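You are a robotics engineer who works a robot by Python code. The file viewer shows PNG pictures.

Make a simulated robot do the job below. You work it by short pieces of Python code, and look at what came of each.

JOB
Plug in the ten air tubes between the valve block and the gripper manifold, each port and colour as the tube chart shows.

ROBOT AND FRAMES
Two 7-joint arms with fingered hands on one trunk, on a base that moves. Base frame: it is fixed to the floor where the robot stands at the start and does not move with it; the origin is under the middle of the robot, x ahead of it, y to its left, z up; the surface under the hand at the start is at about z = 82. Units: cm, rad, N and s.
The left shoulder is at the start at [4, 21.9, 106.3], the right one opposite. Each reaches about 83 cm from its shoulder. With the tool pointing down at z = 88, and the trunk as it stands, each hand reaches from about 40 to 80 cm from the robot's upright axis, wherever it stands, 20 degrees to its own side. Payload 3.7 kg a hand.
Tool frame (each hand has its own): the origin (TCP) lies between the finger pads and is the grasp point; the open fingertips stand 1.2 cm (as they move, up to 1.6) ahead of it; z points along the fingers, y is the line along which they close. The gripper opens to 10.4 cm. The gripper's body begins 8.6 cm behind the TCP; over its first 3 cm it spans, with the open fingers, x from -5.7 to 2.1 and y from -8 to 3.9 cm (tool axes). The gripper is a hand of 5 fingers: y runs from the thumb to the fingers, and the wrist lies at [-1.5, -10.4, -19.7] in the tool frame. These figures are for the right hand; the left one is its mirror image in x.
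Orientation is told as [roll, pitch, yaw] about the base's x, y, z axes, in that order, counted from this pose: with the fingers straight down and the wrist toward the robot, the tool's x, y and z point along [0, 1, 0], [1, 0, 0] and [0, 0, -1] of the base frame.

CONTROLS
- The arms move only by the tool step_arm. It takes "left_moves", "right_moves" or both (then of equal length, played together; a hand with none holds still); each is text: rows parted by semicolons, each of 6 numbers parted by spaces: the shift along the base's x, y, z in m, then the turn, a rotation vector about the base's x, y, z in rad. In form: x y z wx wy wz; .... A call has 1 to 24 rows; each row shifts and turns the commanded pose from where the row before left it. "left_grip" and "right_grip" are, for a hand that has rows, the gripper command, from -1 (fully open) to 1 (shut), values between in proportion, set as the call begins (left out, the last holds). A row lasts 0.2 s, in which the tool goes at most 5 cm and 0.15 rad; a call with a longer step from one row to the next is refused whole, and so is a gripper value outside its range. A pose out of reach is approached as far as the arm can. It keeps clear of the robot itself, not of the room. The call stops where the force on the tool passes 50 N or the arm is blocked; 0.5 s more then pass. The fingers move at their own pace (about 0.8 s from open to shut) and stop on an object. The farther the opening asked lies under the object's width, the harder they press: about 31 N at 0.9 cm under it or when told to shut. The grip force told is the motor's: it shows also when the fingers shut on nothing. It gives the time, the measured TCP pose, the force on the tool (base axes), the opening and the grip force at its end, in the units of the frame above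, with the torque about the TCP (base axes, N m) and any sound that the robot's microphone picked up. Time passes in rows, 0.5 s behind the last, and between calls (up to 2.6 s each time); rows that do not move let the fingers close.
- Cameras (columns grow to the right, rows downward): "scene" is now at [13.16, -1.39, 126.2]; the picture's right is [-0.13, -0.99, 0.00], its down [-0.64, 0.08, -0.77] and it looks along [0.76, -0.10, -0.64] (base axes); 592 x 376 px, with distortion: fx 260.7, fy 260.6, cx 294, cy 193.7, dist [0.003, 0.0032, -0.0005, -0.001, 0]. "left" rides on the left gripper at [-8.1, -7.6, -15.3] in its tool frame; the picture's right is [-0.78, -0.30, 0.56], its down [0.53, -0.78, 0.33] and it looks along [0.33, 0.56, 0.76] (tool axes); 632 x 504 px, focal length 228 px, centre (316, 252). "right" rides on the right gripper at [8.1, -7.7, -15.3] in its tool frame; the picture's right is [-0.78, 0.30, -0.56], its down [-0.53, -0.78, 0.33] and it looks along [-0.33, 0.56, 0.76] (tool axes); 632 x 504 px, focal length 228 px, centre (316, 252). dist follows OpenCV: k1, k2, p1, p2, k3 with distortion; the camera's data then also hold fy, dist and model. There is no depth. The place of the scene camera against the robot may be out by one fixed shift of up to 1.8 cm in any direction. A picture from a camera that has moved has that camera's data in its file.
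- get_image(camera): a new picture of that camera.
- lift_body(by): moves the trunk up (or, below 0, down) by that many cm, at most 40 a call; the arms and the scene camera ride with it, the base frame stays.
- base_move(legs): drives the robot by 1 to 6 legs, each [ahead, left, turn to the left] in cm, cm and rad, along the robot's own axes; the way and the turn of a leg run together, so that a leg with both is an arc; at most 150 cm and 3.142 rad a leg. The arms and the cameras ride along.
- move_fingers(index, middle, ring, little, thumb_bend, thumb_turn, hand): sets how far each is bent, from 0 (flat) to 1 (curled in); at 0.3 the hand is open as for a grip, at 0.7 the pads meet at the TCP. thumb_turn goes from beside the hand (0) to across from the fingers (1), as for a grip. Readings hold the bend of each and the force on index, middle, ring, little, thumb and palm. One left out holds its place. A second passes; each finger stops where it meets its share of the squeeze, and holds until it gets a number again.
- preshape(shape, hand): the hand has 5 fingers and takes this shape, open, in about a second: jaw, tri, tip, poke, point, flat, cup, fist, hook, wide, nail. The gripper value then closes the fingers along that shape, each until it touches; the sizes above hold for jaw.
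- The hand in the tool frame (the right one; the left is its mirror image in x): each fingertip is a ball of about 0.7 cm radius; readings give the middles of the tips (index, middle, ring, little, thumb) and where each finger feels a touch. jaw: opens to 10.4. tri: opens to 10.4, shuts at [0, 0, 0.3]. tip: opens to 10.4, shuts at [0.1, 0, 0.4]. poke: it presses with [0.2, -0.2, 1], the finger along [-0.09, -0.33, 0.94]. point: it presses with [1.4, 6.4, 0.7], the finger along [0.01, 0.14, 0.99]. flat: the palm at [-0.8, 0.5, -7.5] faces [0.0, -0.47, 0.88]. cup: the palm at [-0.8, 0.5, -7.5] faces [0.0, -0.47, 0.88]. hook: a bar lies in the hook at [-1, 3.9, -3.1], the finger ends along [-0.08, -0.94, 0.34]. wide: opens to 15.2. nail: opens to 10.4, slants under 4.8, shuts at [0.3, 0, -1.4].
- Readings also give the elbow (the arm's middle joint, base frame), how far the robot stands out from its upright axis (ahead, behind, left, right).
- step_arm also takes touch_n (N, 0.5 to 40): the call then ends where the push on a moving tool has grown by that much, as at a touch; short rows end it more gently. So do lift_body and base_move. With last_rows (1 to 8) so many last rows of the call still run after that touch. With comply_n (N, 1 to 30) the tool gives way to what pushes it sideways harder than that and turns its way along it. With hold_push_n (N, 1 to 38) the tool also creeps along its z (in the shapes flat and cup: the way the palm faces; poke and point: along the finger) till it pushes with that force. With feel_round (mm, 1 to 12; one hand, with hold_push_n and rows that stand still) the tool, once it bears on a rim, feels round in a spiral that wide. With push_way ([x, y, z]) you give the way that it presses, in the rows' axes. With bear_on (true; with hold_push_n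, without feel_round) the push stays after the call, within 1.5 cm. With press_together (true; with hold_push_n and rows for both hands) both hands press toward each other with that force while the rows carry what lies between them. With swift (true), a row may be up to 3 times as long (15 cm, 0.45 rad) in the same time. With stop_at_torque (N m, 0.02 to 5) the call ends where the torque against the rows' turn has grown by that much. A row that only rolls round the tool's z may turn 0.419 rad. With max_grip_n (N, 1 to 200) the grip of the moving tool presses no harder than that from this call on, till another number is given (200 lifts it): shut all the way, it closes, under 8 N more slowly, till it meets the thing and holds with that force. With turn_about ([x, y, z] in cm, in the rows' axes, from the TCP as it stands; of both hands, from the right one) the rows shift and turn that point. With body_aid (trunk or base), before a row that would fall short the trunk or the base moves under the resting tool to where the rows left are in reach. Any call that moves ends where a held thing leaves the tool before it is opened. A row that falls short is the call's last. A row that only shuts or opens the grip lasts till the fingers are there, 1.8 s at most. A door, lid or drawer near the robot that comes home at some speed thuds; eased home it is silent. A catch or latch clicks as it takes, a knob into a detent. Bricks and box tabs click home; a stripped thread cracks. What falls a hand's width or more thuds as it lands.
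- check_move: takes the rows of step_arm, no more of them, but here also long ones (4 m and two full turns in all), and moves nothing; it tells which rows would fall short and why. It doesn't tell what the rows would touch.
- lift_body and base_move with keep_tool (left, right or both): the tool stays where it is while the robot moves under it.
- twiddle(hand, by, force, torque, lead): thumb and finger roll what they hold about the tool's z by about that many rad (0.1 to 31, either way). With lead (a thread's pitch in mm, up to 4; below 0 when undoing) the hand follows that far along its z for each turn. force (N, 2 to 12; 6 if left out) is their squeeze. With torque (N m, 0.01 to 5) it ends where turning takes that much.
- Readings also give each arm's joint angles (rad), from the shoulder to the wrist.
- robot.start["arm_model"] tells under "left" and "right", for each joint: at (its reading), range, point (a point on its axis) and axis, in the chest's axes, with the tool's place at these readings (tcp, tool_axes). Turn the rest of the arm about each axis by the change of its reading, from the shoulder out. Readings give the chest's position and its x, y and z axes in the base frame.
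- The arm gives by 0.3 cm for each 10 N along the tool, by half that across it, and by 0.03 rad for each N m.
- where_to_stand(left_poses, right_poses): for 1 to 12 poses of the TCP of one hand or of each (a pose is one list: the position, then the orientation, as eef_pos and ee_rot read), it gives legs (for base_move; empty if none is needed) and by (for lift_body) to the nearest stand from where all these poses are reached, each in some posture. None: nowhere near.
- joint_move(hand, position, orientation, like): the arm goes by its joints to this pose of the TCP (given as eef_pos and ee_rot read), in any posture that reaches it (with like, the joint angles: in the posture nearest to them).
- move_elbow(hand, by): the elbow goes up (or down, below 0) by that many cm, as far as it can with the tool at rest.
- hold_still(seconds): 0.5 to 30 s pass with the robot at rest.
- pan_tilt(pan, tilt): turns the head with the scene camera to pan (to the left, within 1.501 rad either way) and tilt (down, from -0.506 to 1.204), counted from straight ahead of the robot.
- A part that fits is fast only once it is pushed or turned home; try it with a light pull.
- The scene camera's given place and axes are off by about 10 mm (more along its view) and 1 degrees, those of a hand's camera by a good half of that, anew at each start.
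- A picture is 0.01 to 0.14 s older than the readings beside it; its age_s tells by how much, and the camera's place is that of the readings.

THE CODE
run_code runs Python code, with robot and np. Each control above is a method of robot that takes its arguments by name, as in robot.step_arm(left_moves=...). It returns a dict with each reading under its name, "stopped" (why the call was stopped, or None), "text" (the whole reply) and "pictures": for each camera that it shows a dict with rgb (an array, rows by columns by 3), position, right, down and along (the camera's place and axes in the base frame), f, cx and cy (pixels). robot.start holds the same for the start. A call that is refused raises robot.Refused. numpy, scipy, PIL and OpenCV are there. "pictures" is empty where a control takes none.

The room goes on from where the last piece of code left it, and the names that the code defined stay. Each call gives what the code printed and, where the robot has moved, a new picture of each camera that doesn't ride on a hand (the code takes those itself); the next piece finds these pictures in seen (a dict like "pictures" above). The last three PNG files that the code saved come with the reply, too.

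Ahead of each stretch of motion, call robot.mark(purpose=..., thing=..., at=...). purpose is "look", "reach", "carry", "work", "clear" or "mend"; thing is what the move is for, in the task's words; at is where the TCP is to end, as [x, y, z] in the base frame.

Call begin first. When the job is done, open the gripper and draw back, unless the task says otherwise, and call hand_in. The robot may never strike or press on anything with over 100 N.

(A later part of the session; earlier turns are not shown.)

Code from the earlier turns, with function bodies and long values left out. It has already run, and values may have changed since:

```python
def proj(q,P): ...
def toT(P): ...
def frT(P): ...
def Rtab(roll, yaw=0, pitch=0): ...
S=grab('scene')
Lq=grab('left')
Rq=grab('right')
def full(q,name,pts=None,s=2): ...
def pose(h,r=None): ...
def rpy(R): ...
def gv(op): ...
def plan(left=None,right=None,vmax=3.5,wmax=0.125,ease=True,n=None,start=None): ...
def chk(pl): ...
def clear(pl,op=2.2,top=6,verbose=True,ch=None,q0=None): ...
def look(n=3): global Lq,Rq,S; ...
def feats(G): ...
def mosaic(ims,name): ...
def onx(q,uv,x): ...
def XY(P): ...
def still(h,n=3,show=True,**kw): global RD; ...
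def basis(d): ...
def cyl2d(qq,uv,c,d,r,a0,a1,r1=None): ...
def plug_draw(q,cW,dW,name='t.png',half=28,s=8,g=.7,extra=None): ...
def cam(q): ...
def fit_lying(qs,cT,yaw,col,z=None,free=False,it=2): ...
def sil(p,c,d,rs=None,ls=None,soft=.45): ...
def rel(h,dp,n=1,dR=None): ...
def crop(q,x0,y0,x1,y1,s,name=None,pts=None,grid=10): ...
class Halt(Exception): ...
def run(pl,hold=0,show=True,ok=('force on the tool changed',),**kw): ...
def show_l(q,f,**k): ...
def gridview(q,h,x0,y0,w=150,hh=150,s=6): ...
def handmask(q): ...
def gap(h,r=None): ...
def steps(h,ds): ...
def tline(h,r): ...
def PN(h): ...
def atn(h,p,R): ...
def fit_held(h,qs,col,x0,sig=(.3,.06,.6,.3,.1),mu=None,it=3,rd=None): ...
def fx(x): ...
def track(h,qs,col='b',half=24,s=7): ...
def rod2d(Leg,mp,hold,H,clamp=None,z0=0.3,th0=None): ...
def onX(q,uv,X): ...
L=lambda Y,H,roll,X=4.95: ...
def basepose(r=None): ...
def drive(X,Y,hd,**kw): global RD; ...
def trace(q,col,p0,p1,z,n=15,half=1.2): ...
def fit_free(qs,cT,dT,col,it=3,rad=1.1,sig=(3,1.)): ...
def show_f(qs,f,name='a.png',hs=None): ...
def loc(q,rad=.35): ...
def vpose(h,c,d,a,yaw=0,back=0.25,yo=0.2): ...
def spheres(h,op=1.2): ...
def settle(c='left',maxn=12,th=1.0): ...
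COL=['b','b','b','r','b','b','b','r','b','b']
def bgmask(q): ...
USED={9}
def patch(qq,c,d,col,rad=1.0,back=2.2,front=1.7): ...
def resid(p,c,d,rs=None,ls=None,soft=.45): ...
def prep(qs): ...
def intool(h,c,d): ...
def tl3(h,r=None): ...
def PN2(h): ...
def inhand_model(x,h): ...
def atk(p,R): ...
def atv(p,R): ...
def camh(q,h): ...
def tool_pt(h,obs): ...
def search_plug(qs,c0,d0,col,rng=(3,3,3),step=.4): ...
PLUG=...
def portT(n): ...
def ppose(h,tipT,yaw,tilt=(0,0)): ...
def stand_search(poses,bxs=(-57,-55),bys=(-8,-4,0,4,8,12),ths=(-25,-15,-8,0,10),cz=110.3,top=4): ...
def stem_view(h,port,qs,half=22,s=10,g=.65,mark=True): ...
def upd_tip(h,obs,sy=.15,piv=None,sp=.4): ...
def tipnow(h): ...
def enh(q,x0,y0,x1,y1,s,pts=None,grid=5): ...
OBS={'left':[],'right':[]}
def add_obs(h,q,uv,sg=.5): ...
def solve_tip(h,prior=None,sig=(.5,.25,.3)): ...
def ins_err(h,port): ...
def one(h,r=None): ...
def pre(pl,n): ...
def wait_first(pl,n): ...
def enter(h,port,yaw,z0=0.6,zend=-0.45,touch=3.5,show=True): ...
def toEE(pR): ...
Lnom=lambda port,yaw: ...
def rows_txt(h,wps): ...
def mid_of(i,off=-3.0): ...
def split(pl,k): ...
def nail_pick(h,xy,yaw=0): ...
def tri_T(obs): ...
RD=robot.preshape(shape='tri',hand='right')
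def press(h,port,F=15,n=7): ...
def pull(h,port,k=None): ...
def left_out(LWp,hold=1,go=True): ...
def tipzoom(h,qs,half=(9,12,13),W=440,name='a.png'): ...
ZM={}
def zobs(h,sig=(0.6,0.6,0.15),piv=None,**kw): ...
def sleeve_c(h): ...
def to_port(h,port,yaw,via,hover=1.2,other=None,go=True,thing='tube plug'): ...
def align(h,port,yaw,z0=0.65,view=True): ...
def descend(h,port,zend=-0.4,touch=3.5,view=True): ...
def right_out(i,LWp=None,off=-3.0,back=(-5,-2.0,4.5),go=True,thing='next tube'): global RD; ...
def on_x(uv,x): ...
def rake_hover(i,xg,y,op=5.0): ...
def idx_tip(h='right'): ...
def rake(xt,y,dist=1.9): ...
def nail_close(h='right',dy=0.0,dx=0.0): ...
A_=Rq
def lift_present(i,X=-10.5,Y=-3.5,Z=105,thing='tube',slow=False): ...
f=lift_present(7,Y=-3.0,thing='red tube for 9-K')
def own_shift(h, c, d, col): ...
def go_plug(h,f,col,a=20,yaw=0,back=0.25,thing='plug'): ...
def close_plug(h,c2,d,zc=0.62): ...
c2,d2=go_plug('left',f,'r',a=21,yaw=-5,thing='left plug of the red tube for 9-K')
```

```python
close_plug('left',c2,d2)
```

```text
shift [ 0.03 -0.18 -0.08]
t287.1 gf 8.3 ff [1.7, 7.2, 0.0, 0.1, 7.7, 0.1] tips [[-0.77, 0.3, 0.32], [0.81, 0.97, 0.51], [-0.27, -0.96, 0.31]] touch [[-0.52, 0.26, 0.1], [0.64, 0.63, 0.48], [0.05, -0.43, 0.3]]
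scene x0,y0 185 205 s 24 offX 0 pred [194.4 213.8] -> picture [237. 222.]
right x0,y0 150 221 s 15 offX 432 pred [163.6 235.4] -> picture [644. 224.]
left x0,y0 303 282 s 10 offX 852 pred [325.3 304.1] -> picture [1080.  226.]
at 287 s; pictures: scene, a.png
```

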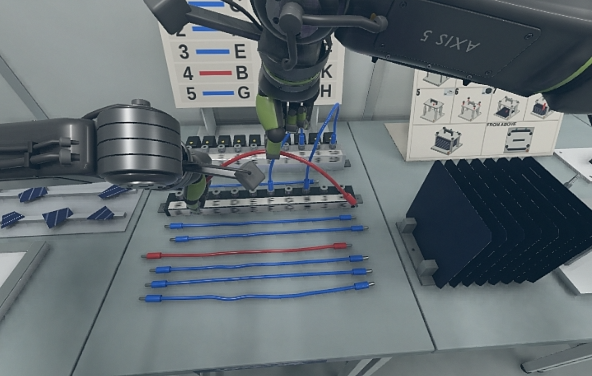

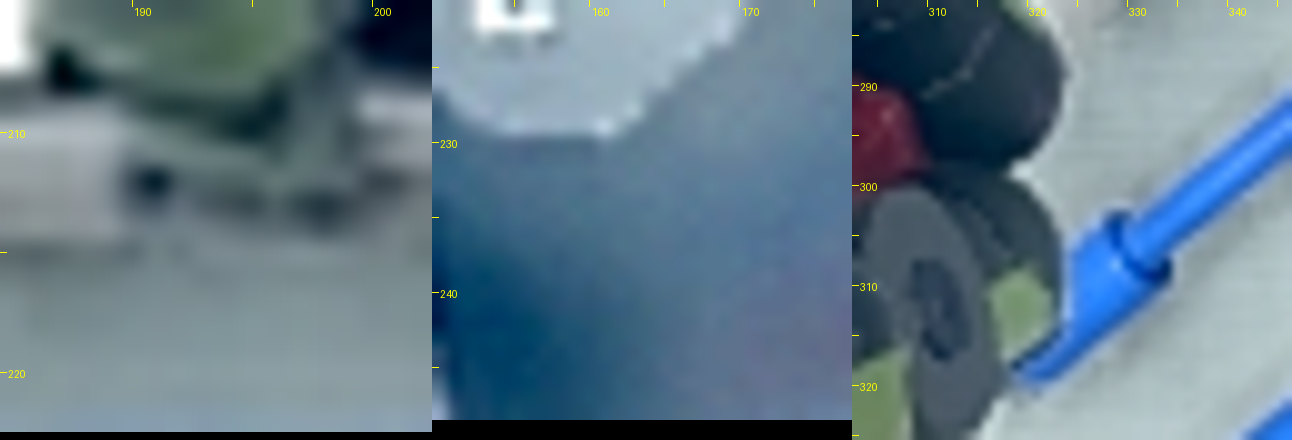

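```python
def hang_over(i,X=-12.5,Y=9,Z=110.5,arc=21,thing='tube'):
    global RD
    LUP=(np.array([X,Y,Z]),Rtab(0,0))
    k=(arc-18)/3.
    RF=atk([X+0.3,Y-13.8-1.8*k,Z-4-2.2*k],Rtab(45))
    p,R=pose('left')
    pl=plan(left=[(np.array([(p[0]+X)/2,Y+3,(p[2]+Z)/2]),Rtab(3,0)),LUP],right=[RF],vmax=3.0)
    clear(pl,op=1,top=2); chk(pl)
    robot.mark(purpose='carry',thing=thing+', hung from the left hand',at=list(frT(LUP[0])))
    r=run(pl,show=False); print(tl3('left'))
    ff=r['left_finger forces']
    if ff[4]<2: raise Exception('left grip weak')
    p,R=pose('right')
    RW_=(np.array([X+1,Y-22.5,Z-18]),Rtab(12))
    robot.mark(purpose='reach',thing='right plug of the '+thing,at=list(frT(RW_[0])))
    pl=plan(right=[(p-R[:,2]*2.5+[0,-1.5,-0.5],R),(np.array([X+0.5,Y-22.3,Z-12.5]),Rtab(28)),RW_],vmax=3.5)
    clear(pl,op=5,top=2); chk(pl)
    r=run(wait_first(pl,2),show=False,right_grip=gv(5.0))
    RD=robot.preshape(shape='tri',hand='right')
    settle('right'); look(3); prep([S,Lq,Rq]); print(tl3('left'))
    c0=np.array([X+1,Y-16,Z-21]); d0=np.array([0,-0.18,-0.98])
    o=search_plug([S,Lq,Rq],c0,d0,COL[i],rng=(5,3,2)); print(o)
    f=fit_free([S,Lq,Rq],o[0],d0,COL[i]); print(f); show_f([S,Lq,Rq],f,'a.png')
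    tipzoom('left',[S,Lq],half=(14,14,18),name='b.png')
    return f
f=hang_over(7,arc=19.7,thing='red tube for 9-K')
```

```text
rows 8 [((2.6, 'cam/tip2', 0), 'LR'), ((9.0, 'itip', 0), ('l', 'man'))] LR (2.6, 'cam/tip2', 0) {'left': array([0.  , 0.19]), 'right': array([0. , 0.4])}
t289.2 gf 11.8 ff [1.4, 9.8, 0.0, 0.0, 10.5, 0.0] tips [[-0.77, 0.3, 0.32], [0.81, 0.97, 0.51], [-0.2, -0.74, 0.24]] touch [[-0.57, 0.41, -0.02], [0.63, 0.6, 0.51], [-0.01, -0.34, 0.28]]
rows 8 [((5.8, 'elbow', 0), ('r', 'stack')), ((8.0, 'cam/cam', 0), 'LR')] LR (8.0, 'cam/cam', 0) {'left': array([0.  , 0.32]), 'right': array([0.  , 0.36])}
t293.8 gf 12.2 ff [2.0, 10.2, 0.0, 0.1, 11.5, 0.0] tips [[-0.81, 0.29, 0.24], [0.81, 0.97, 0.51], [-0.33, -0.7, 0.3]] touch [[-0.57, 0.27, -0.18], [0.58, 0.62, 0.43], [-0.02, -0.29, 0.27]]
(array([-9.7, -8.4, 90.7]), np.float64(5.418963367736031))
(array([-9.58, -8.56, 90.59]), array([-0.01, -0.22, -0.98]), 0.09621624045653795)
scene x0,y0 161 131 s 15 offX 0 pred [174.8 145.3] -> picture [215. 222.]
left x0,y0 309 286 s 12 offX 420 pred [327.  304.1] -> picture [642. 223.]
at 295 s; pictures: scene, a.png, b.png
```

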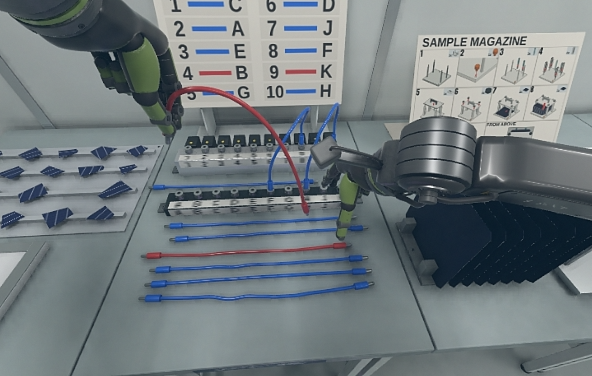

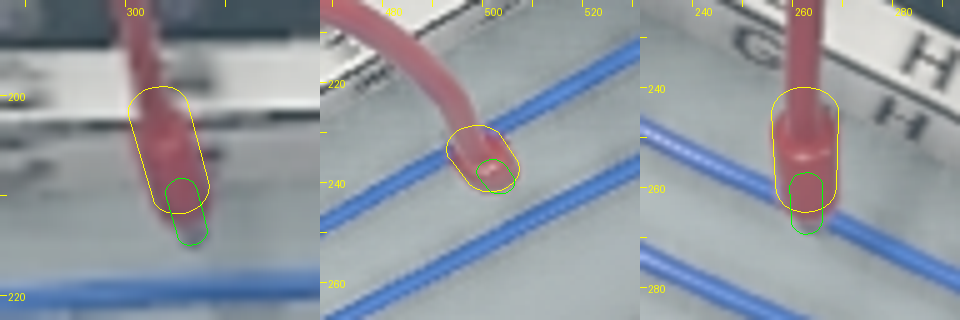

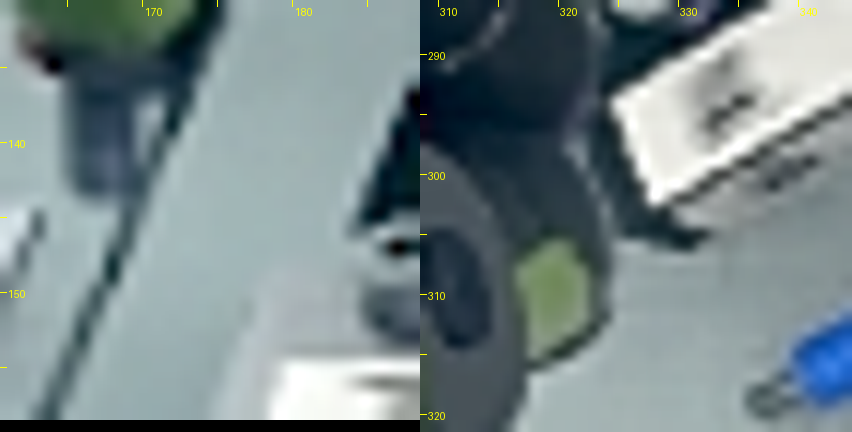

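```python
PLUG['left']['tip']=np.array([0.9,0.2,2.8])
zobs('left',sig=(0.6,0.3,0.5),scene=(103,168,0.5))
f=(f[0]+0.3*f[1],f[1],0)
c2,d2=go_plug('right',f,'r',a=19,yaw=0,back=0.4,thing='right plug of the red tube for 9-K')
```

```text
left tip [0.98 0.19 2.78] sd [0.14 0.27 0.2 ] d [ 0.34 -0.04  0.94] res [ 0.  -0.   0.1 -0.  -0. ] | world [-12.43   9.88 107.64]
[-9.67 -8.5  91.04] [ 6.53  0.6  -0.13]
rows 4 [((6.2, 'mdip', 2), ('r', 'man')), ((6.2, 'fa2', 1), ('r', 'stack')), ((7.0, 'mdip', 2), ('r', 'mports'))] LR (8.4, 'ttip/cam', 4) {'left': array([0.  , 0.33]), 'right': array([0.  , 0.39])}
t296.1 right p [-9.61 -8.55 91.02] F [0.3, -0.1, -0.4] mean None ff [0.1, 0.0, 0.0, 0.1, 0.0, 0.1] stop  {}
own cam shift px -3.8 0.6 score 0.93 tool [ 0.27 -0.18  0.09]
centre [ 0.11 -0.14  0.81] dir [-0.33  0.    0.94]; axis at z=.35: [ 0.26 -0.15], -0.48 from centre; a=19.1
at 296 s; pictures: scene, a.png
```

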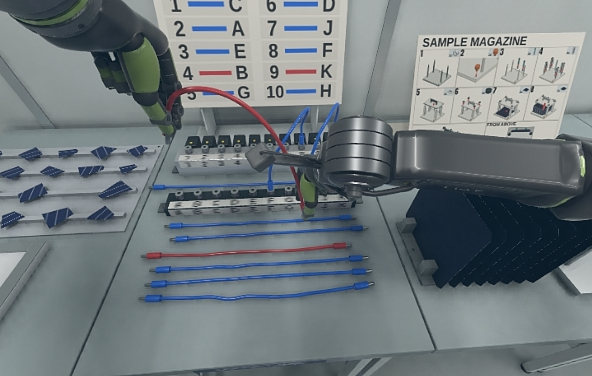

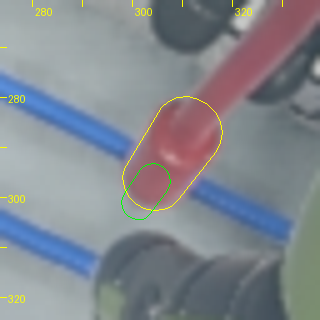

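```python
close_plug('right',c2,d2,zc=0.75); print(tl3('left'))
```

```text
shift [ 0.32 -0.25  0.05]
t298.8 gf 8.8 ff [7.2, 3.6, 0.0, 0.0, 4.1, 0.1] tips [[0.92, 1.28, 0.36], [-0.91, 0.2, 0.19], [-0.12, -0.63, 0.18]] touch [[0.52, 0.95, 0.34], [-0.48, 0.33, 0.31], [0.05, -0.03, 0.11]]
scene x0,y0 293 207 s 24 offX 0 pred [301.6 216.1] -> picture [219. 231.]
left x0,y0 483 232 s 15 offX 432 pred [496.6 246.2] -> picture [644. 221.]
right x0,y0 275 274 s 10 offX 852 pred [297.1 296.1] -> picture [1078.  226.]
t298.8 gf 11.5 ff [2.0, 10.1, 0.0, 0.0, 11.6, 0.0] tips [[-0.81, 0.29, 0.24], [0.81, 0.97, 0.51], [-0.33, -0.7, 0.3]] touch [[-0.63, 0.28, -0.1], [0.57, 0.57, 0.53], [0.01, -0.28, 0.27]]
at 299 s; pictures: scene, a.png
```

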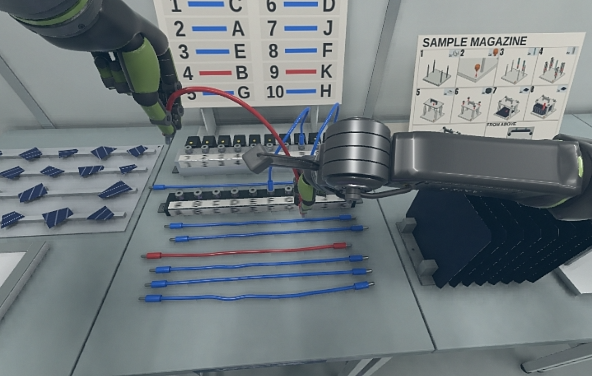

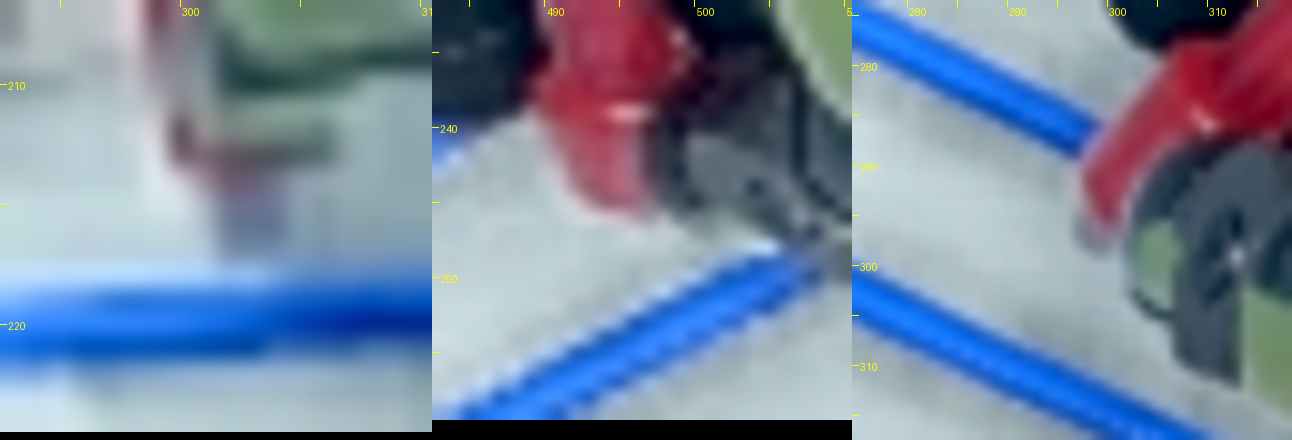

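```python
zobs('right',sig=(0.6,0.6,0.3),scene=(253,228,0.5),right=(1108,222,0.8))
P9=portT(9)
pL=ppose('left',P9+[0,0,1.3],-10)
RWt=(np.array([-9,-20.5,91.5]),Rtab(14,-10))
via=[(np.array([3,-4,109.]),Rtab(-8,-5)),(pL[0]+[-1,-1,13],Rtab(-14,-10)),(pL[0]+[0,-1,5],pL[1])]
pl=to_port('left',9,-10,via,hover=1.3,other=[RWt],go=False)
```

```text
right tip [-0.55  0.39  3.45] sd [0.1  0.13 0.21] d [-0.19 -0.05  0.98] res [ 0.2 -1.  -0.6  0.5 -0.6  0.5  0.5] | world [-9.51 -8.4  87.56]
pose [ 12.72 -13.92  92.6 ] [-19.84  -2.08  -9.64]
rows 16 [((1.9, 'palm2', 16), ('r', 'stack')), ((2.8, 'mdip', 16), ('l', 'vports')), ((3.3, 'mdip', 16), ('l', 'sol'))] LR (8.4, 'ttip/cam', 0) {'left': array([0.  , 0.33]), 'right': array([0.  , 0.43])}
at 299 s; pictures: scene
```

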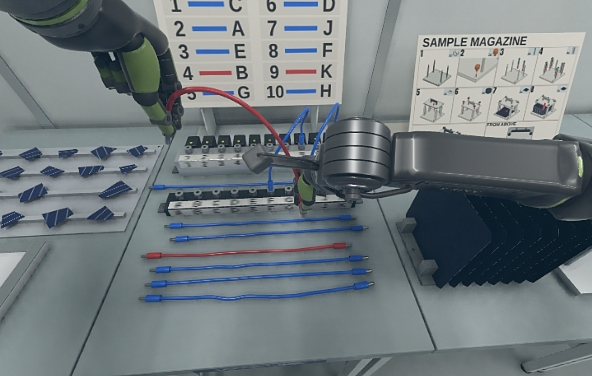

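```python
def chord(pl):
    L=pl.get('left') or [pose('left')]*len(pl['right']); Rr=pl.get('right') or [pose('right')]*len(pl['left'])
    out=[]
    for (a,Ra),(b,Rb) in zip(L,Rr):
        a2=a-Ra[:,2]*3.5; b2=b-Rb[:,2]*3.5
        out.append(np.linalg.norm(a2-b2))
    return np.round(out,0)
RWt=(np.array([-8.5,-19.5,91.5]),Rtab(12,-12))
rv=[(np.array([-9,-13,98.]),Rtab(10,-5)),(np.array([-7.5,-17.5,102.]),Rtab(12,-10)),(np.array([-8,-19,96.]),Rtab(12,-12)),RWt]
pl=to_port('left',9,-10,via,hover=1.3,other=rv,go=False)
print(chord(pl)); print(np.round([x[0] for x in pl['right']],0).tolist()); print(np.round([x[0] for x in pl['left']],0).tolist())
```

```text
pose [ 12.72 -13.92  92.6 ] [-19.84  -2.08  -9.64]
rows 16 [((2.8, 'mdip', 16), ('l', 'vports')), ((3.3, 'mdip', 16), ('l', 'sol')), ((3.3, 'lmcp', 16), ('r', 'stack'))] LR (8.2, 'tip2/cam', 1) {'left': array([0.  , 0.33]), 'right': array([0.  , 0.45])}
[26. 25. 24. 22. 21. 20. 19. 19. 19. 19. 20. 21. 22. 22. 22. 23. 23.]
[[-10.0, -8.0, 91.0], [-10.0, -9.0, 92.0], [-10.0, -9.0, 93.0], [-10.0, -10.0, 95.0], [-9.0, -11.0, 96.0], [-9.0, -12.0, 97.0], [-9.0, -14.0, 99.0], [-8.0, -15.0, 100.0], [-8.0, -16.0, 101.0], [-8.0, -18.0, 102.0], [-8.0, -18.0, 100.0], [-8.0, -19.0, 99.0], [-8.0, -19.0, 97.0], [-8.0, -19.0, 95.0], [-8.0, -19.0, 94.0], [-8.0, -19.0, 92.0], [-9.0, -20.0, 91.0]]
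[[-13.0, 9.0, 110.0], [-11.0, 8.0, 110.0], [-9.0, 6.0, 110.0], [-6.0, 4.0, 110.0], [-4.0, 2.0, 110.0], [-1.0, 0.0, 110.0], [1.0, -2.0, 109.0], [4.0, -5.0, 109.0], [6.0, -7.0, 109.0], [8.0, -10.0, 108.0], [9.0, -12.0, 107.0], [11.0, -15.0, 106.0], [12.0, -15.0, 103.0], [13.0, -15.0, 100.0], [13.0, -15.0, 96.0], [13.0, -14.0, 94.0], [13.0, -14.0, 93.0]]
at 299 s; pictures: scene
```

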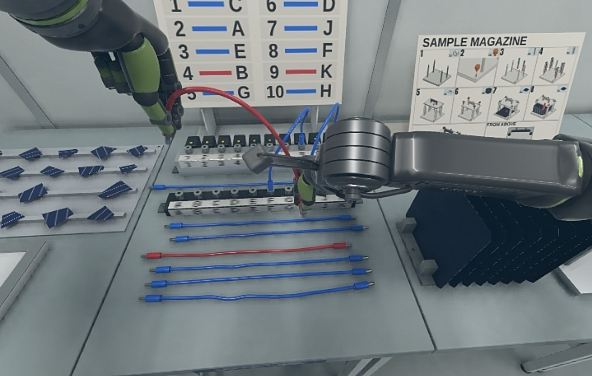

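```python
r=to_port('left',9,-10,via,hover=1.3,other=rv,thing='red tube plug')
full(Rq,'b.png',s=2); full(Lq,'c.png',s=2)
```

```text
pose [ 12.72 -13.92  92.6 ] [-19.84  -2.08  -9.64]
rows 16 [((2.8, 'mdip', 16), ('l', 'vports')), ((3.3, 'mdip', 16), ('l', 'sol')), ((3.3, 'lmcp', 16), ('r', 'stack'))] LR (8.2, 'tip2/cam', 1) {'left': array([0.  , 0.33]), 'right': array([0.  , 0.45])}
t303.2 left p [ 12.66 -13.91  92.71] F [-1.1, 0.4, 0.9] mean None ff [0.0, 10.6, 0.0, 0.0, 12.7, 0.0] stop  {}
t303.2 gf 12.3 ff [0.0, 10.6, 0.0, 0.0, 12.7, 0.0] tips [[-0.8, 0.24, 0.25], [0.81, 0.97, 0.51], [-0.43, -0.64, 0.24]] touch [[0.58, 0.55, 0.5], [-0.23, -0.21, 0.26]]
t303.2 gf 9.0 ff [5.4, 1.9, 0.1, 0.1, 5.6, 0.0] tips [[0.92, 1.28, 0.36], [-0.93, 0.13, 0.1], [-0.02, -0.6, 0.15]] touch [[0.6, 0.86, 0.33], [-0.4, 0.36, 0.26], [-0.02, -0.05, 0.29]]
err [-0.04  0.    1.41]
scene x0,y0 308 129 s 24 offX 0 pred [316.6 137.8] -> picture [219. 224.]
right x0,y0 278 115 s 18 offX 432 pred [289.9 127.3] -> picture [654. 231.]
left x0,y0 303 294 s 16 offX 864 pred [316.  307.2] -> picture [1079.  219.]
at 307 s; pictures: scene, a.png, b.png, c.png
```

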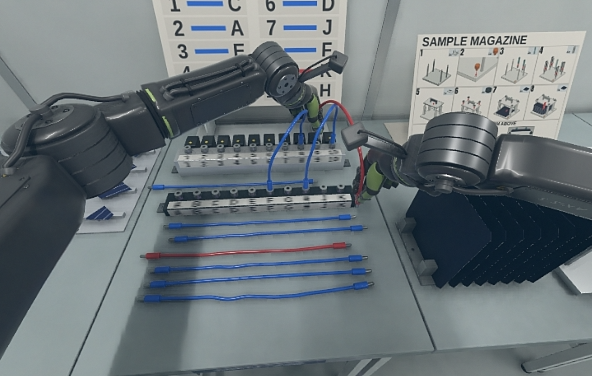

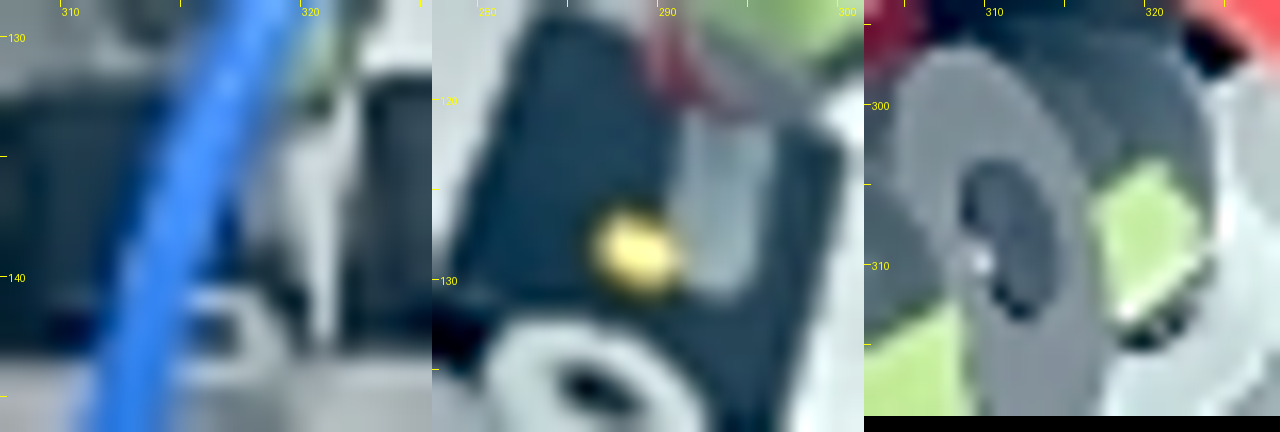

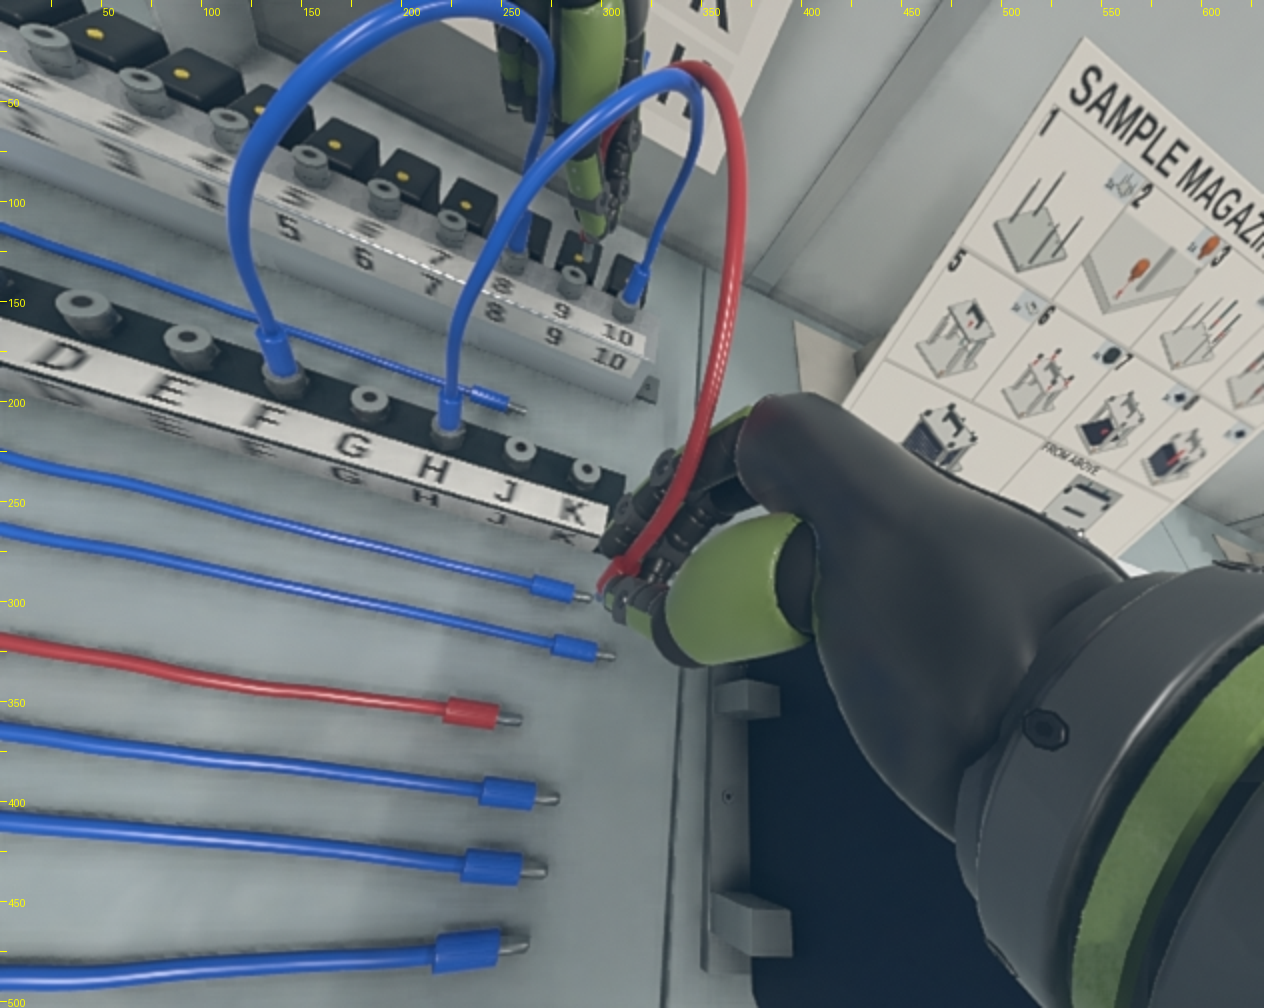

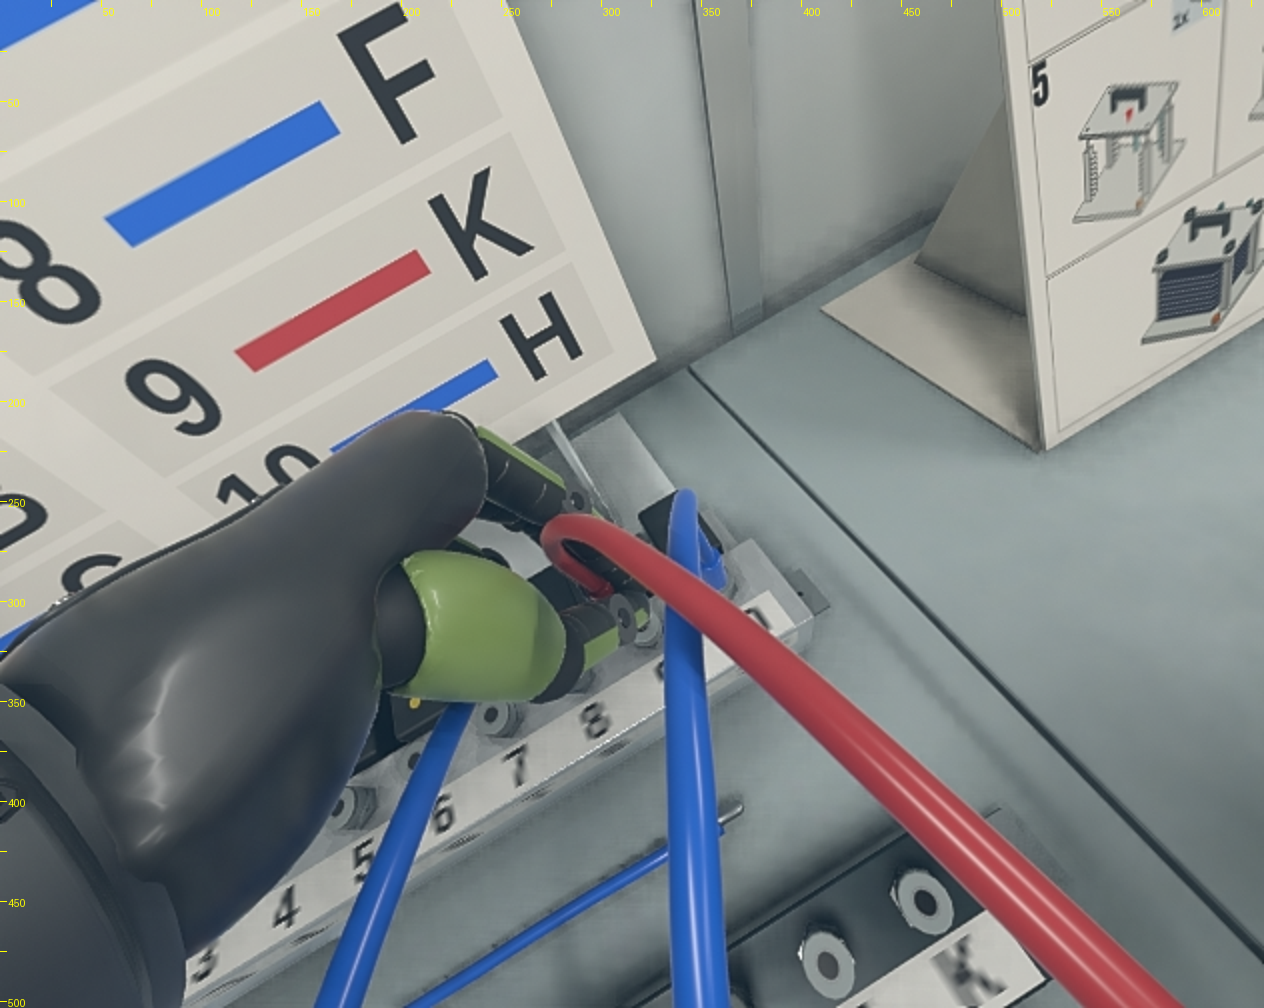

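```python
zobs('left',sig=(0.6,0.3,0.2),piv=np.array([0.18,0.17,0.38]),right=(715,255,0.4),scene=(268,215,0.8))
O1=list(OBS['left'])
robot.mark(purpose='work',thing='red tube plug into valve port 9',at=list(frT(ppose('left',P9+[0,0,-1.0],-38)[0])))
pA=ppose('left',P9+[0,0,0.9],-38); pl=plan(left=[pA]); clear(pl,top=3); chk(pl)
align('left',9,-38,z0=0.9)
```

```text
left tip [0.51 0.15 2.84] sd [0.09 0.22 0.14] d [ 0.13 -0.01  0.99] res [ 0.  -0.1 -0.2  0.3 -0.8 -0.1  0.3] | world [ 12.86 -14.44  89.88]
rows 6 [((2.3, 'lmcp', 6), ('l', 'chart')), ((2.5, 'mdip', 6), ('l', 'vports')), ((3.0, 'mdip', 6), ('l', 'sol'))] LR (10.6, 'cam/imcp', 6) {'left': array([0.  , 0.51]), 'right': array([0.  , 0.45])}
aligned [-0.01  0.02  0.88]
t309.6 gf 11.7 ff [0.0, 10.0, 0.1, 0.0, 12.6, 0.0] tips [[-0.8, 0.24, 0.25], [0.81, 0.97, 0.51], [-0.38, -0.64, 0.16]] touch [[0.57, 0.61, 0.51], [-0.2, -0.18, 0.29]]
scene x0,y0 307 131 s 24 offX 0 pred [316.3 139.6] -> picture [236. 217.]
right x0,y0 277 119 s 18 offX 432 pred [288.5 130.7] -> picture [648. 219.]
left x0,y0 308 292 s 16 offX 864 pred [321.1 305.1] -> picture [1082.  218.]
at 310 s; pictures: scene, a.png
```

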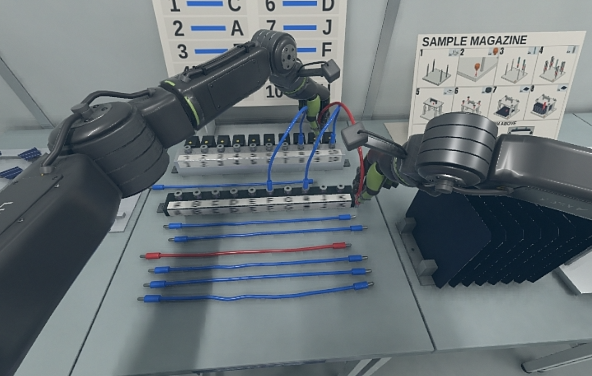

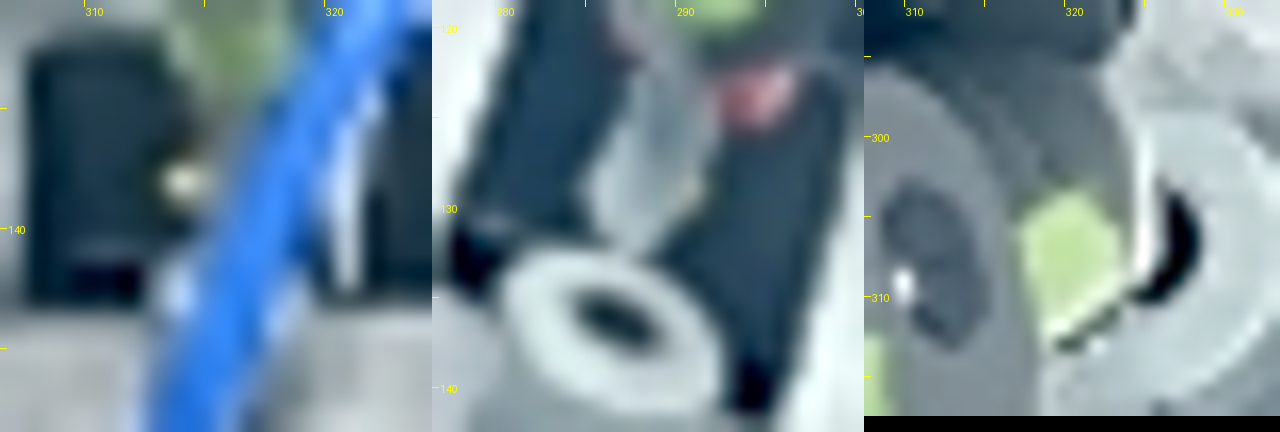

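```python
def zadd(h,sig=(0.6,0.3,0.2),**kw):
    for k,v in kw.items():
        q,x0,y0,s,off=ZM[k]
        add_obs(h,q,(x0+(v[0]-off)/s-0.5,y0+v[1]/s-0.5),v[2] if len(v)>2 else 0.5)
    solve_tip(h,sig=sig)
zadd('left',right=(634,208,0.3)); print(ins_err('left',9))
r=descend('left',9)
```

```text
left tip [ 0.46 -0.06  2.7 ] sd [0.08 0.12 0.08] d [ 0.12 -0.1   0.99] res [-0.5 -0.4 -0.2  0.3  0.3  0.5 -0.1 -0.7 -0.7] | world [ 12.81 -13.87  89.39]
[-0.21  0.12  1.03]
t311.8 left p [ 13.12 -14.05  90.96] F [-1.0, -0.1, 1.6] mean None ff [0.0, 9.8, 0.0, 0.0, 13.1, 0.1] stop stopped in row 7 (left hand): the force on the tool changed  {}
err [ 0.11  0.04 -0.13]
t311.8 gf 12.3 ff [0.0, 9.8, 0.0, 0.0, 13.1, 0.1] tips [[-0.8, 0.24, 0.25], [0.81, 0.97, 0.51], [-0.47, -0.58, 0.21]] touch [[0.62, 0.61, 0.42], [-0.29, -0.23, 0.3]]
at 312 s; pictures: scene, a.png
```

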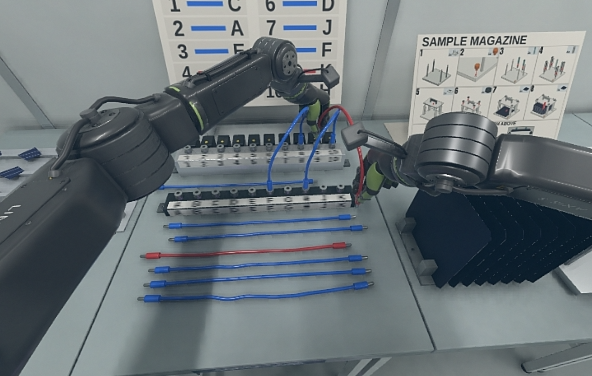

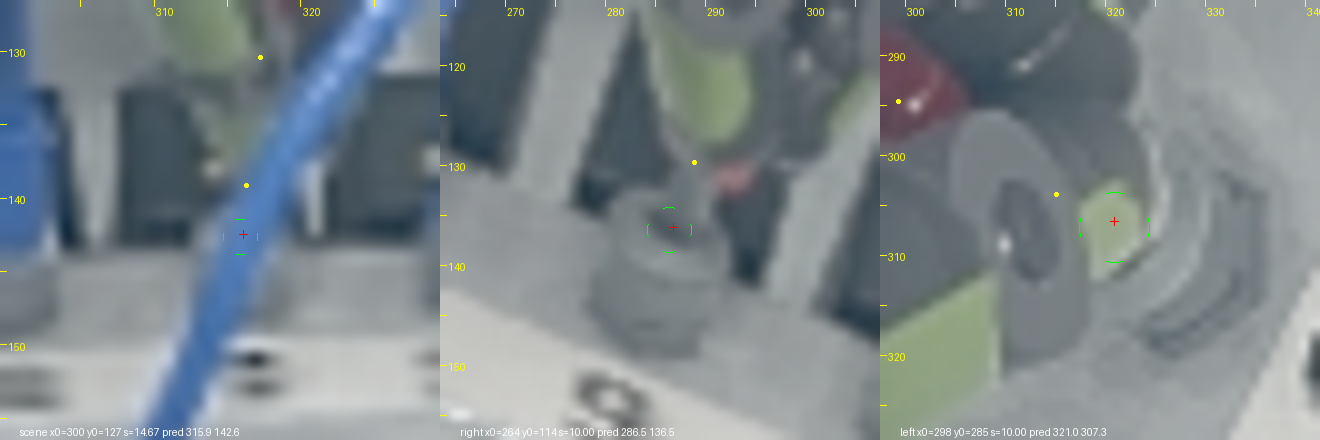

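```python
enh(Rq,274,120,302,148,28).save('a.png')
```

```text
at 312 s; pictures: a.png
```

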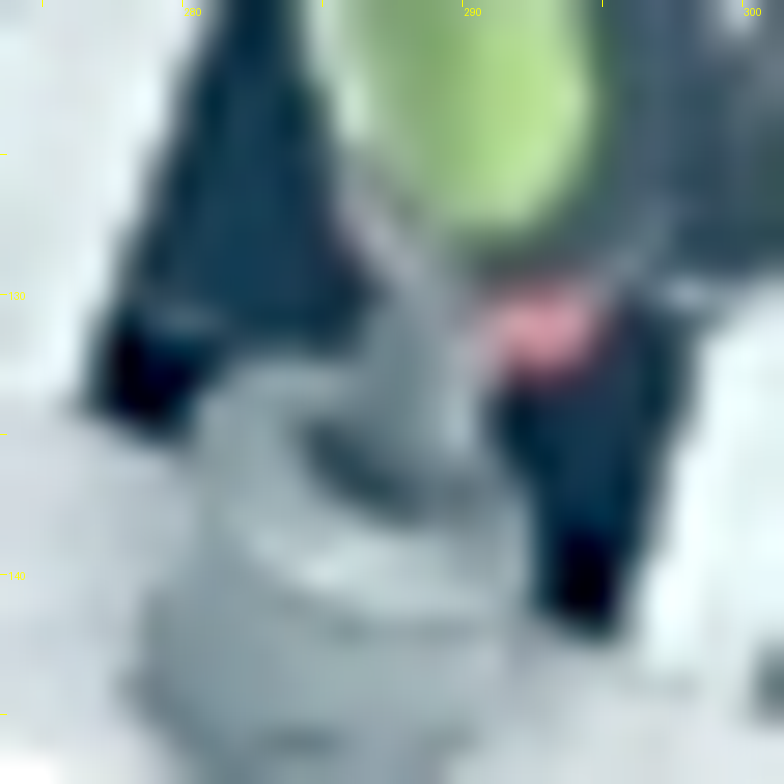

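```python
def press(h,port,F=17,n=7,lat=True):
    e=ins_err(h,port)
    ds=[[-e[0]*0.7,-e[1]*0.7,0] if lat else [0,0,0]]+[[0,0,0]]*(n-1)
    r=run(steps(h,ds),show=False,hold_push_n=F,push_way=[0,0,-1])
    one(h,r); print('err',ins_err(h,port)); print(tl3(h))
    return r
def seat(h,port,k=None):
    k=k or (12 if h=='left' else 15)
    r=press(h,port)
    if r.get('heard')!='snap':
        e=ins_err(h,port)
        if e[2]>-1.5 and r[h+'_contact_force'][2]>8:
            r=press(h,port,F=21,n=5,lat=False)
    ok=r.get('heard')=='snap'
    if ok:
        z0=pose(h)[0][2]
        F=r[h+'_contact_force'][2]; dz=(F+5.)/k
        robot.mark(purpose='work',thing='light pull on the plug in port %s'%port,at=list(frT(pose(h)[0]+[0,0,0.3])))
        r=run(steps(h,[[0,0,dz/4]]*4+[[0,0,0]]*2),show=False); one(h,r); print('dz %.2f rose %.2f'%(dz,pose(h)[0][2]-z0)); print(tl3(h))
    look(3); prep([S,Lq,Rq]); stem_view(h,port,[S,Rq,Lq] if h=='left' else [S,Lq,Rq],half=22,s=10,mark=False)
    return ok
ok=seat('left',9)
```

```text
t313.6 left p [ 13.13 -14.09  90.01] F [-3.8, 1.4, 12.4] mean [-1.01, 0.58, 10.98] ff [0.1, 11.8, 0.1, 0.1, 17.5, 0.1] stop  {}
err [ 0.16 -0.   -1.08]
t313.6 gf 11.9 ff [0.1, 11.8, 0.1, 0.1, 17.5, 0.1] tips [[-0.8, 0.24, 0.25], [0.9, 0.76, 0.28], [-0.72, -0.58, 0.19]] touch [[0.61, 0.41, 0.3], [-0.47, -0.12, 0.23]]
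t314.8 left p [ 13.19 -14.27  89.39] F [-2.3, 1.1, 19.9] mean [-1.86, 0.06, 14.42] ff [0.0, 16.7, 0.0, 0.0, 23.6, 0.0] stop  {}
err [ 0.22 -0.19 -1.7 ]
t314.8 gf 11.9 ff [0.0, 16.7, 0.0, 0.0, 23.6, 0.0] tips [[-0.84, 0.28, 0.24], [0.93, 0.5, 0.14], [-0.83, -0.48, 0.23]] touch [[0.72, 0.22, 0.36], [-0.39, -0.35, 0.38]]
at 315 s; pictures: scene, a.png
```

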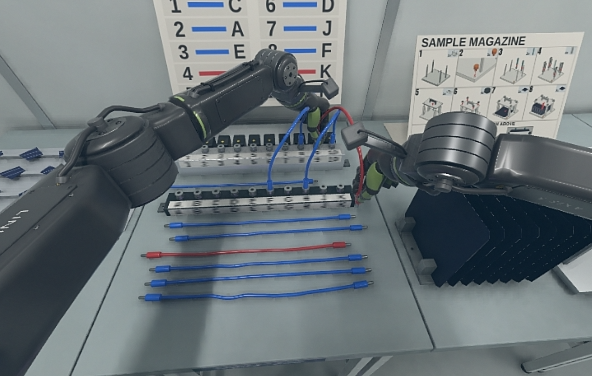

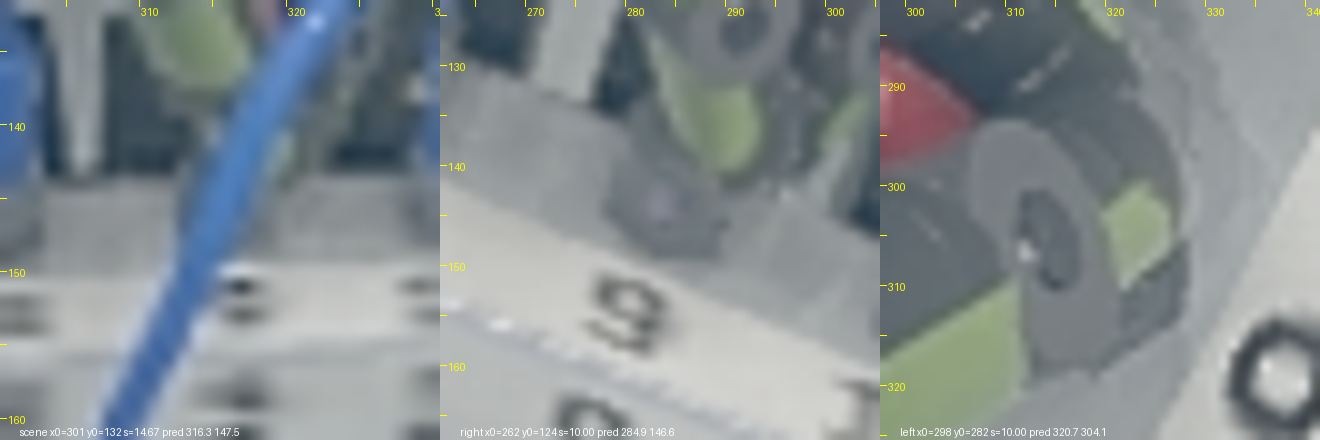

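```python
robot.mark(purpose='mend',thing='grip on the red plug standing in valve port 9',at=list(frT(P9+[0,0,2.7])))
r=run(steps('left',[[0,0,0.45]]*3),show=False); one('left',r)
Fz=r['left_contact_force'][2]
r=run(steps('left',[[0,0,0],[0,0,0.5+max(Fz,0)/12],[0,0,0.5],[0,0,0.45]]),show=False,left_grip=gv(2.4)); one('left',r); print(tl3('left'))
look(3); prep([S,Lq,Rq])
mosaic([enh(Rq,268,108,308,148,12),enh(Lq,285,270,345,330,8),enh(S,302,122,332,152,12)],'a.png')
```

```text
t315.8 left p [ 13.05 -14.03  89.53] F [1.3, -0.6, 2.8] mean None ff [5.1, 14.2, 0.1, 0.1, 14.5, 0.1] stop  {}
t317.8 left p [ 13.06 -13.95  91.12] F [0.6, 0.2, -0.3] mean None ff [0.0, 0.0, 0.0, 0.0, 0.0, 0.0] stop  {}
t317.8 gf 0.0 ff [0.0, 0.0, 0.0, 0.0, 0.0, 0.0] tips [[-0.93, 1.88, 0.4], [0.86, 1.92, 0.39], [0.01, -2.09, 0.28]] touch []
at 318 s; pictures: scene, a.png
```

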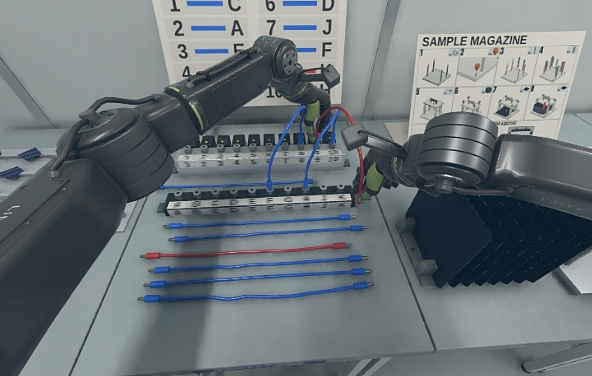

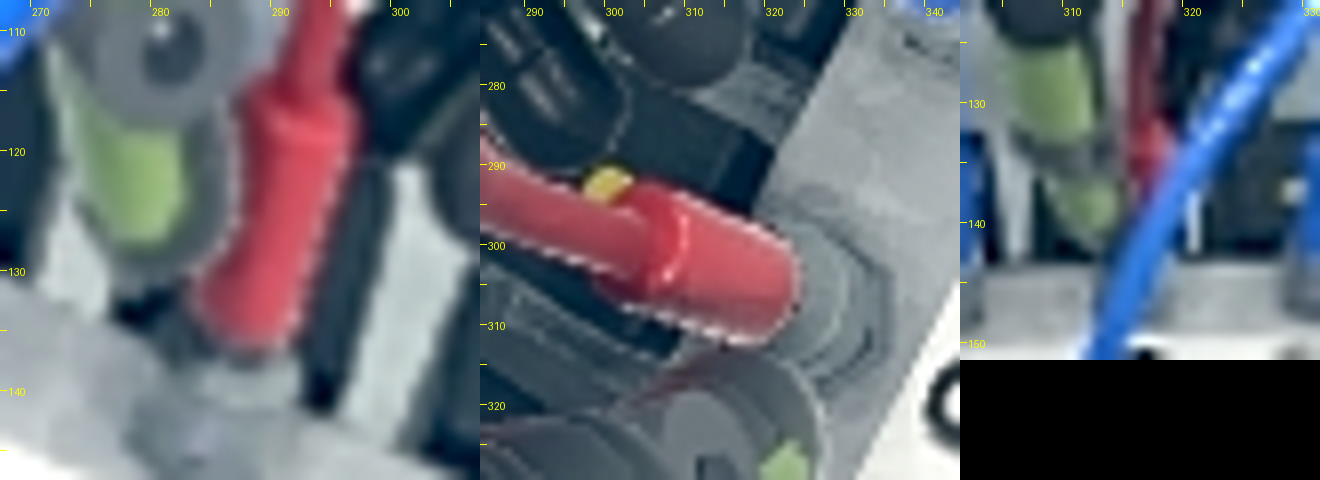

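```python
def height_view(q,port,hs=(0,2.4,2.8),half=22,s=14):
    P=portT(port); c=proj(cam(q),frT(P+[0,0,1.4]))[0]; x0,y0=int(c[0])-half,int(c[1])-half
    pts=[]
    for hh in hs:
        pts+=[proj(cam(q),frT(P+[0.55*np.cos(a),0.55*np.sin(a),hh]))[0] for a in np.linspace(0,6.283,20)]
    from PIL import ImageDraw
    im=enh(q,x0,y0,x0+2*half,y0+2*half,s); dr=ImageDraw.Draw(im)
    for j,u in enumerate(pts):
        X,Y=(u[0]-x0+.5)*s,(u[1]-y0+.5)*s; col=['yellow','lime','cyan'][j//20]; dr.ellipse([X-1.5,Y-1.5,X+1.5,Y+1.5],fill=col)
    return im
mosaic([height_view(Rq,9,s=10),height_view(Rq,10,s=10),height_view(Lq,9,s=10)],'a.png')
```

```text
at 318 s; pictures: a.png
```

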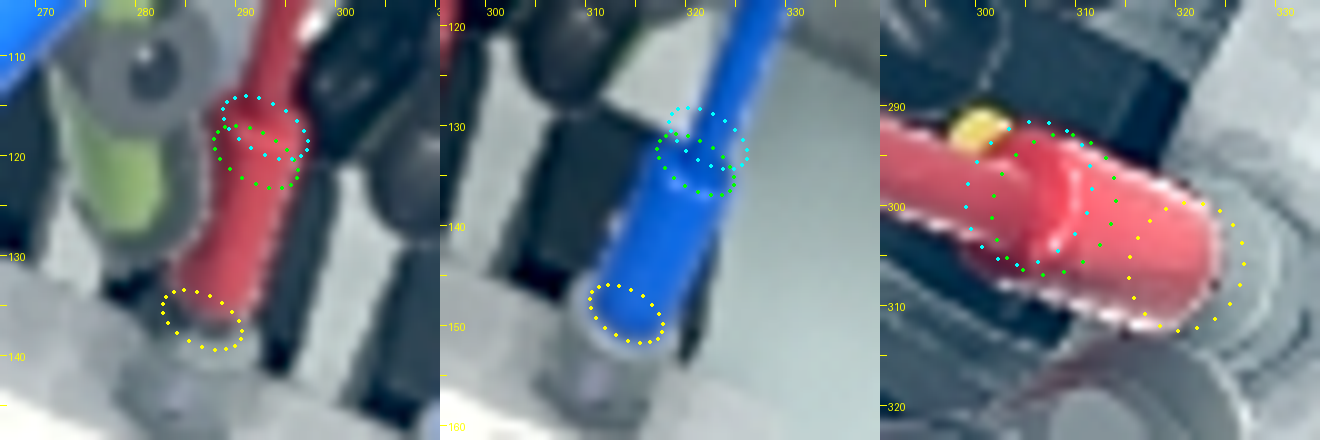

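```python
def regrip(h,port,proud=0.45,lean=(0,0),F=16):
    sg=1 if h=='left' else -1
    P=portT(port); p,R=pose(h)
    top=P+[lean[0],lean[1],2.4+proud]
    tgt=top+[0,0,-0.5]-R@np.array([sg*0.03,0.25,0.35])
    print('shift',tgt-p)
    run(steps(h,[tgt-p]),show=False); p,R=pose(h); print('res',tgt-p)
    r=still(h,4,show=False,max_grip_n=F,**{h+'_grip':gv(0.1)}); one(h,r); print(tl3(h))
    p,R=pose(h)
    PLUG[h]={'tip':R.T@(P+[0,0,proud-1.0]-p),'d':R.T@np.array([0,0,-1.]),'piv':sleeve_c(h)}; print(PLUG[h])
regrip('left',9,0.45,(-0.06,0.05))
```

```text
shift [-0.29  0.17 -0.06]
res [0.02 0.01 0.01]
t320.6 left p [ 12.78 -13.79  91.09] F [0.9, -0.1, 1.4] mean [0.48, 0.05, 0.54] ff [5.0, 10.9, 0.1, 0.0, 9.8, 0.0] stop  {}
t320.6 gf 11.0 ff [5.0, 10.9, 0.1, 0.0, 9.8, 0.0] tips [[-0.75, 0.17, 0.3], [0.88, 1.0, 0.59], [0.04, -0.76, 0.27]] touch [[-0.36, 0.41, 0.0], [0.42, 0.76, 0.75], [-0.04, -0.11, 0.31]]
{'tip': array([0.42, 0.3 , 3.26]), 'd': array([ 0.13, -0.  ,  0.99]), 'piv': array([0.18, 0.33, 0.35])}
at 321 s; pictures: scene
```

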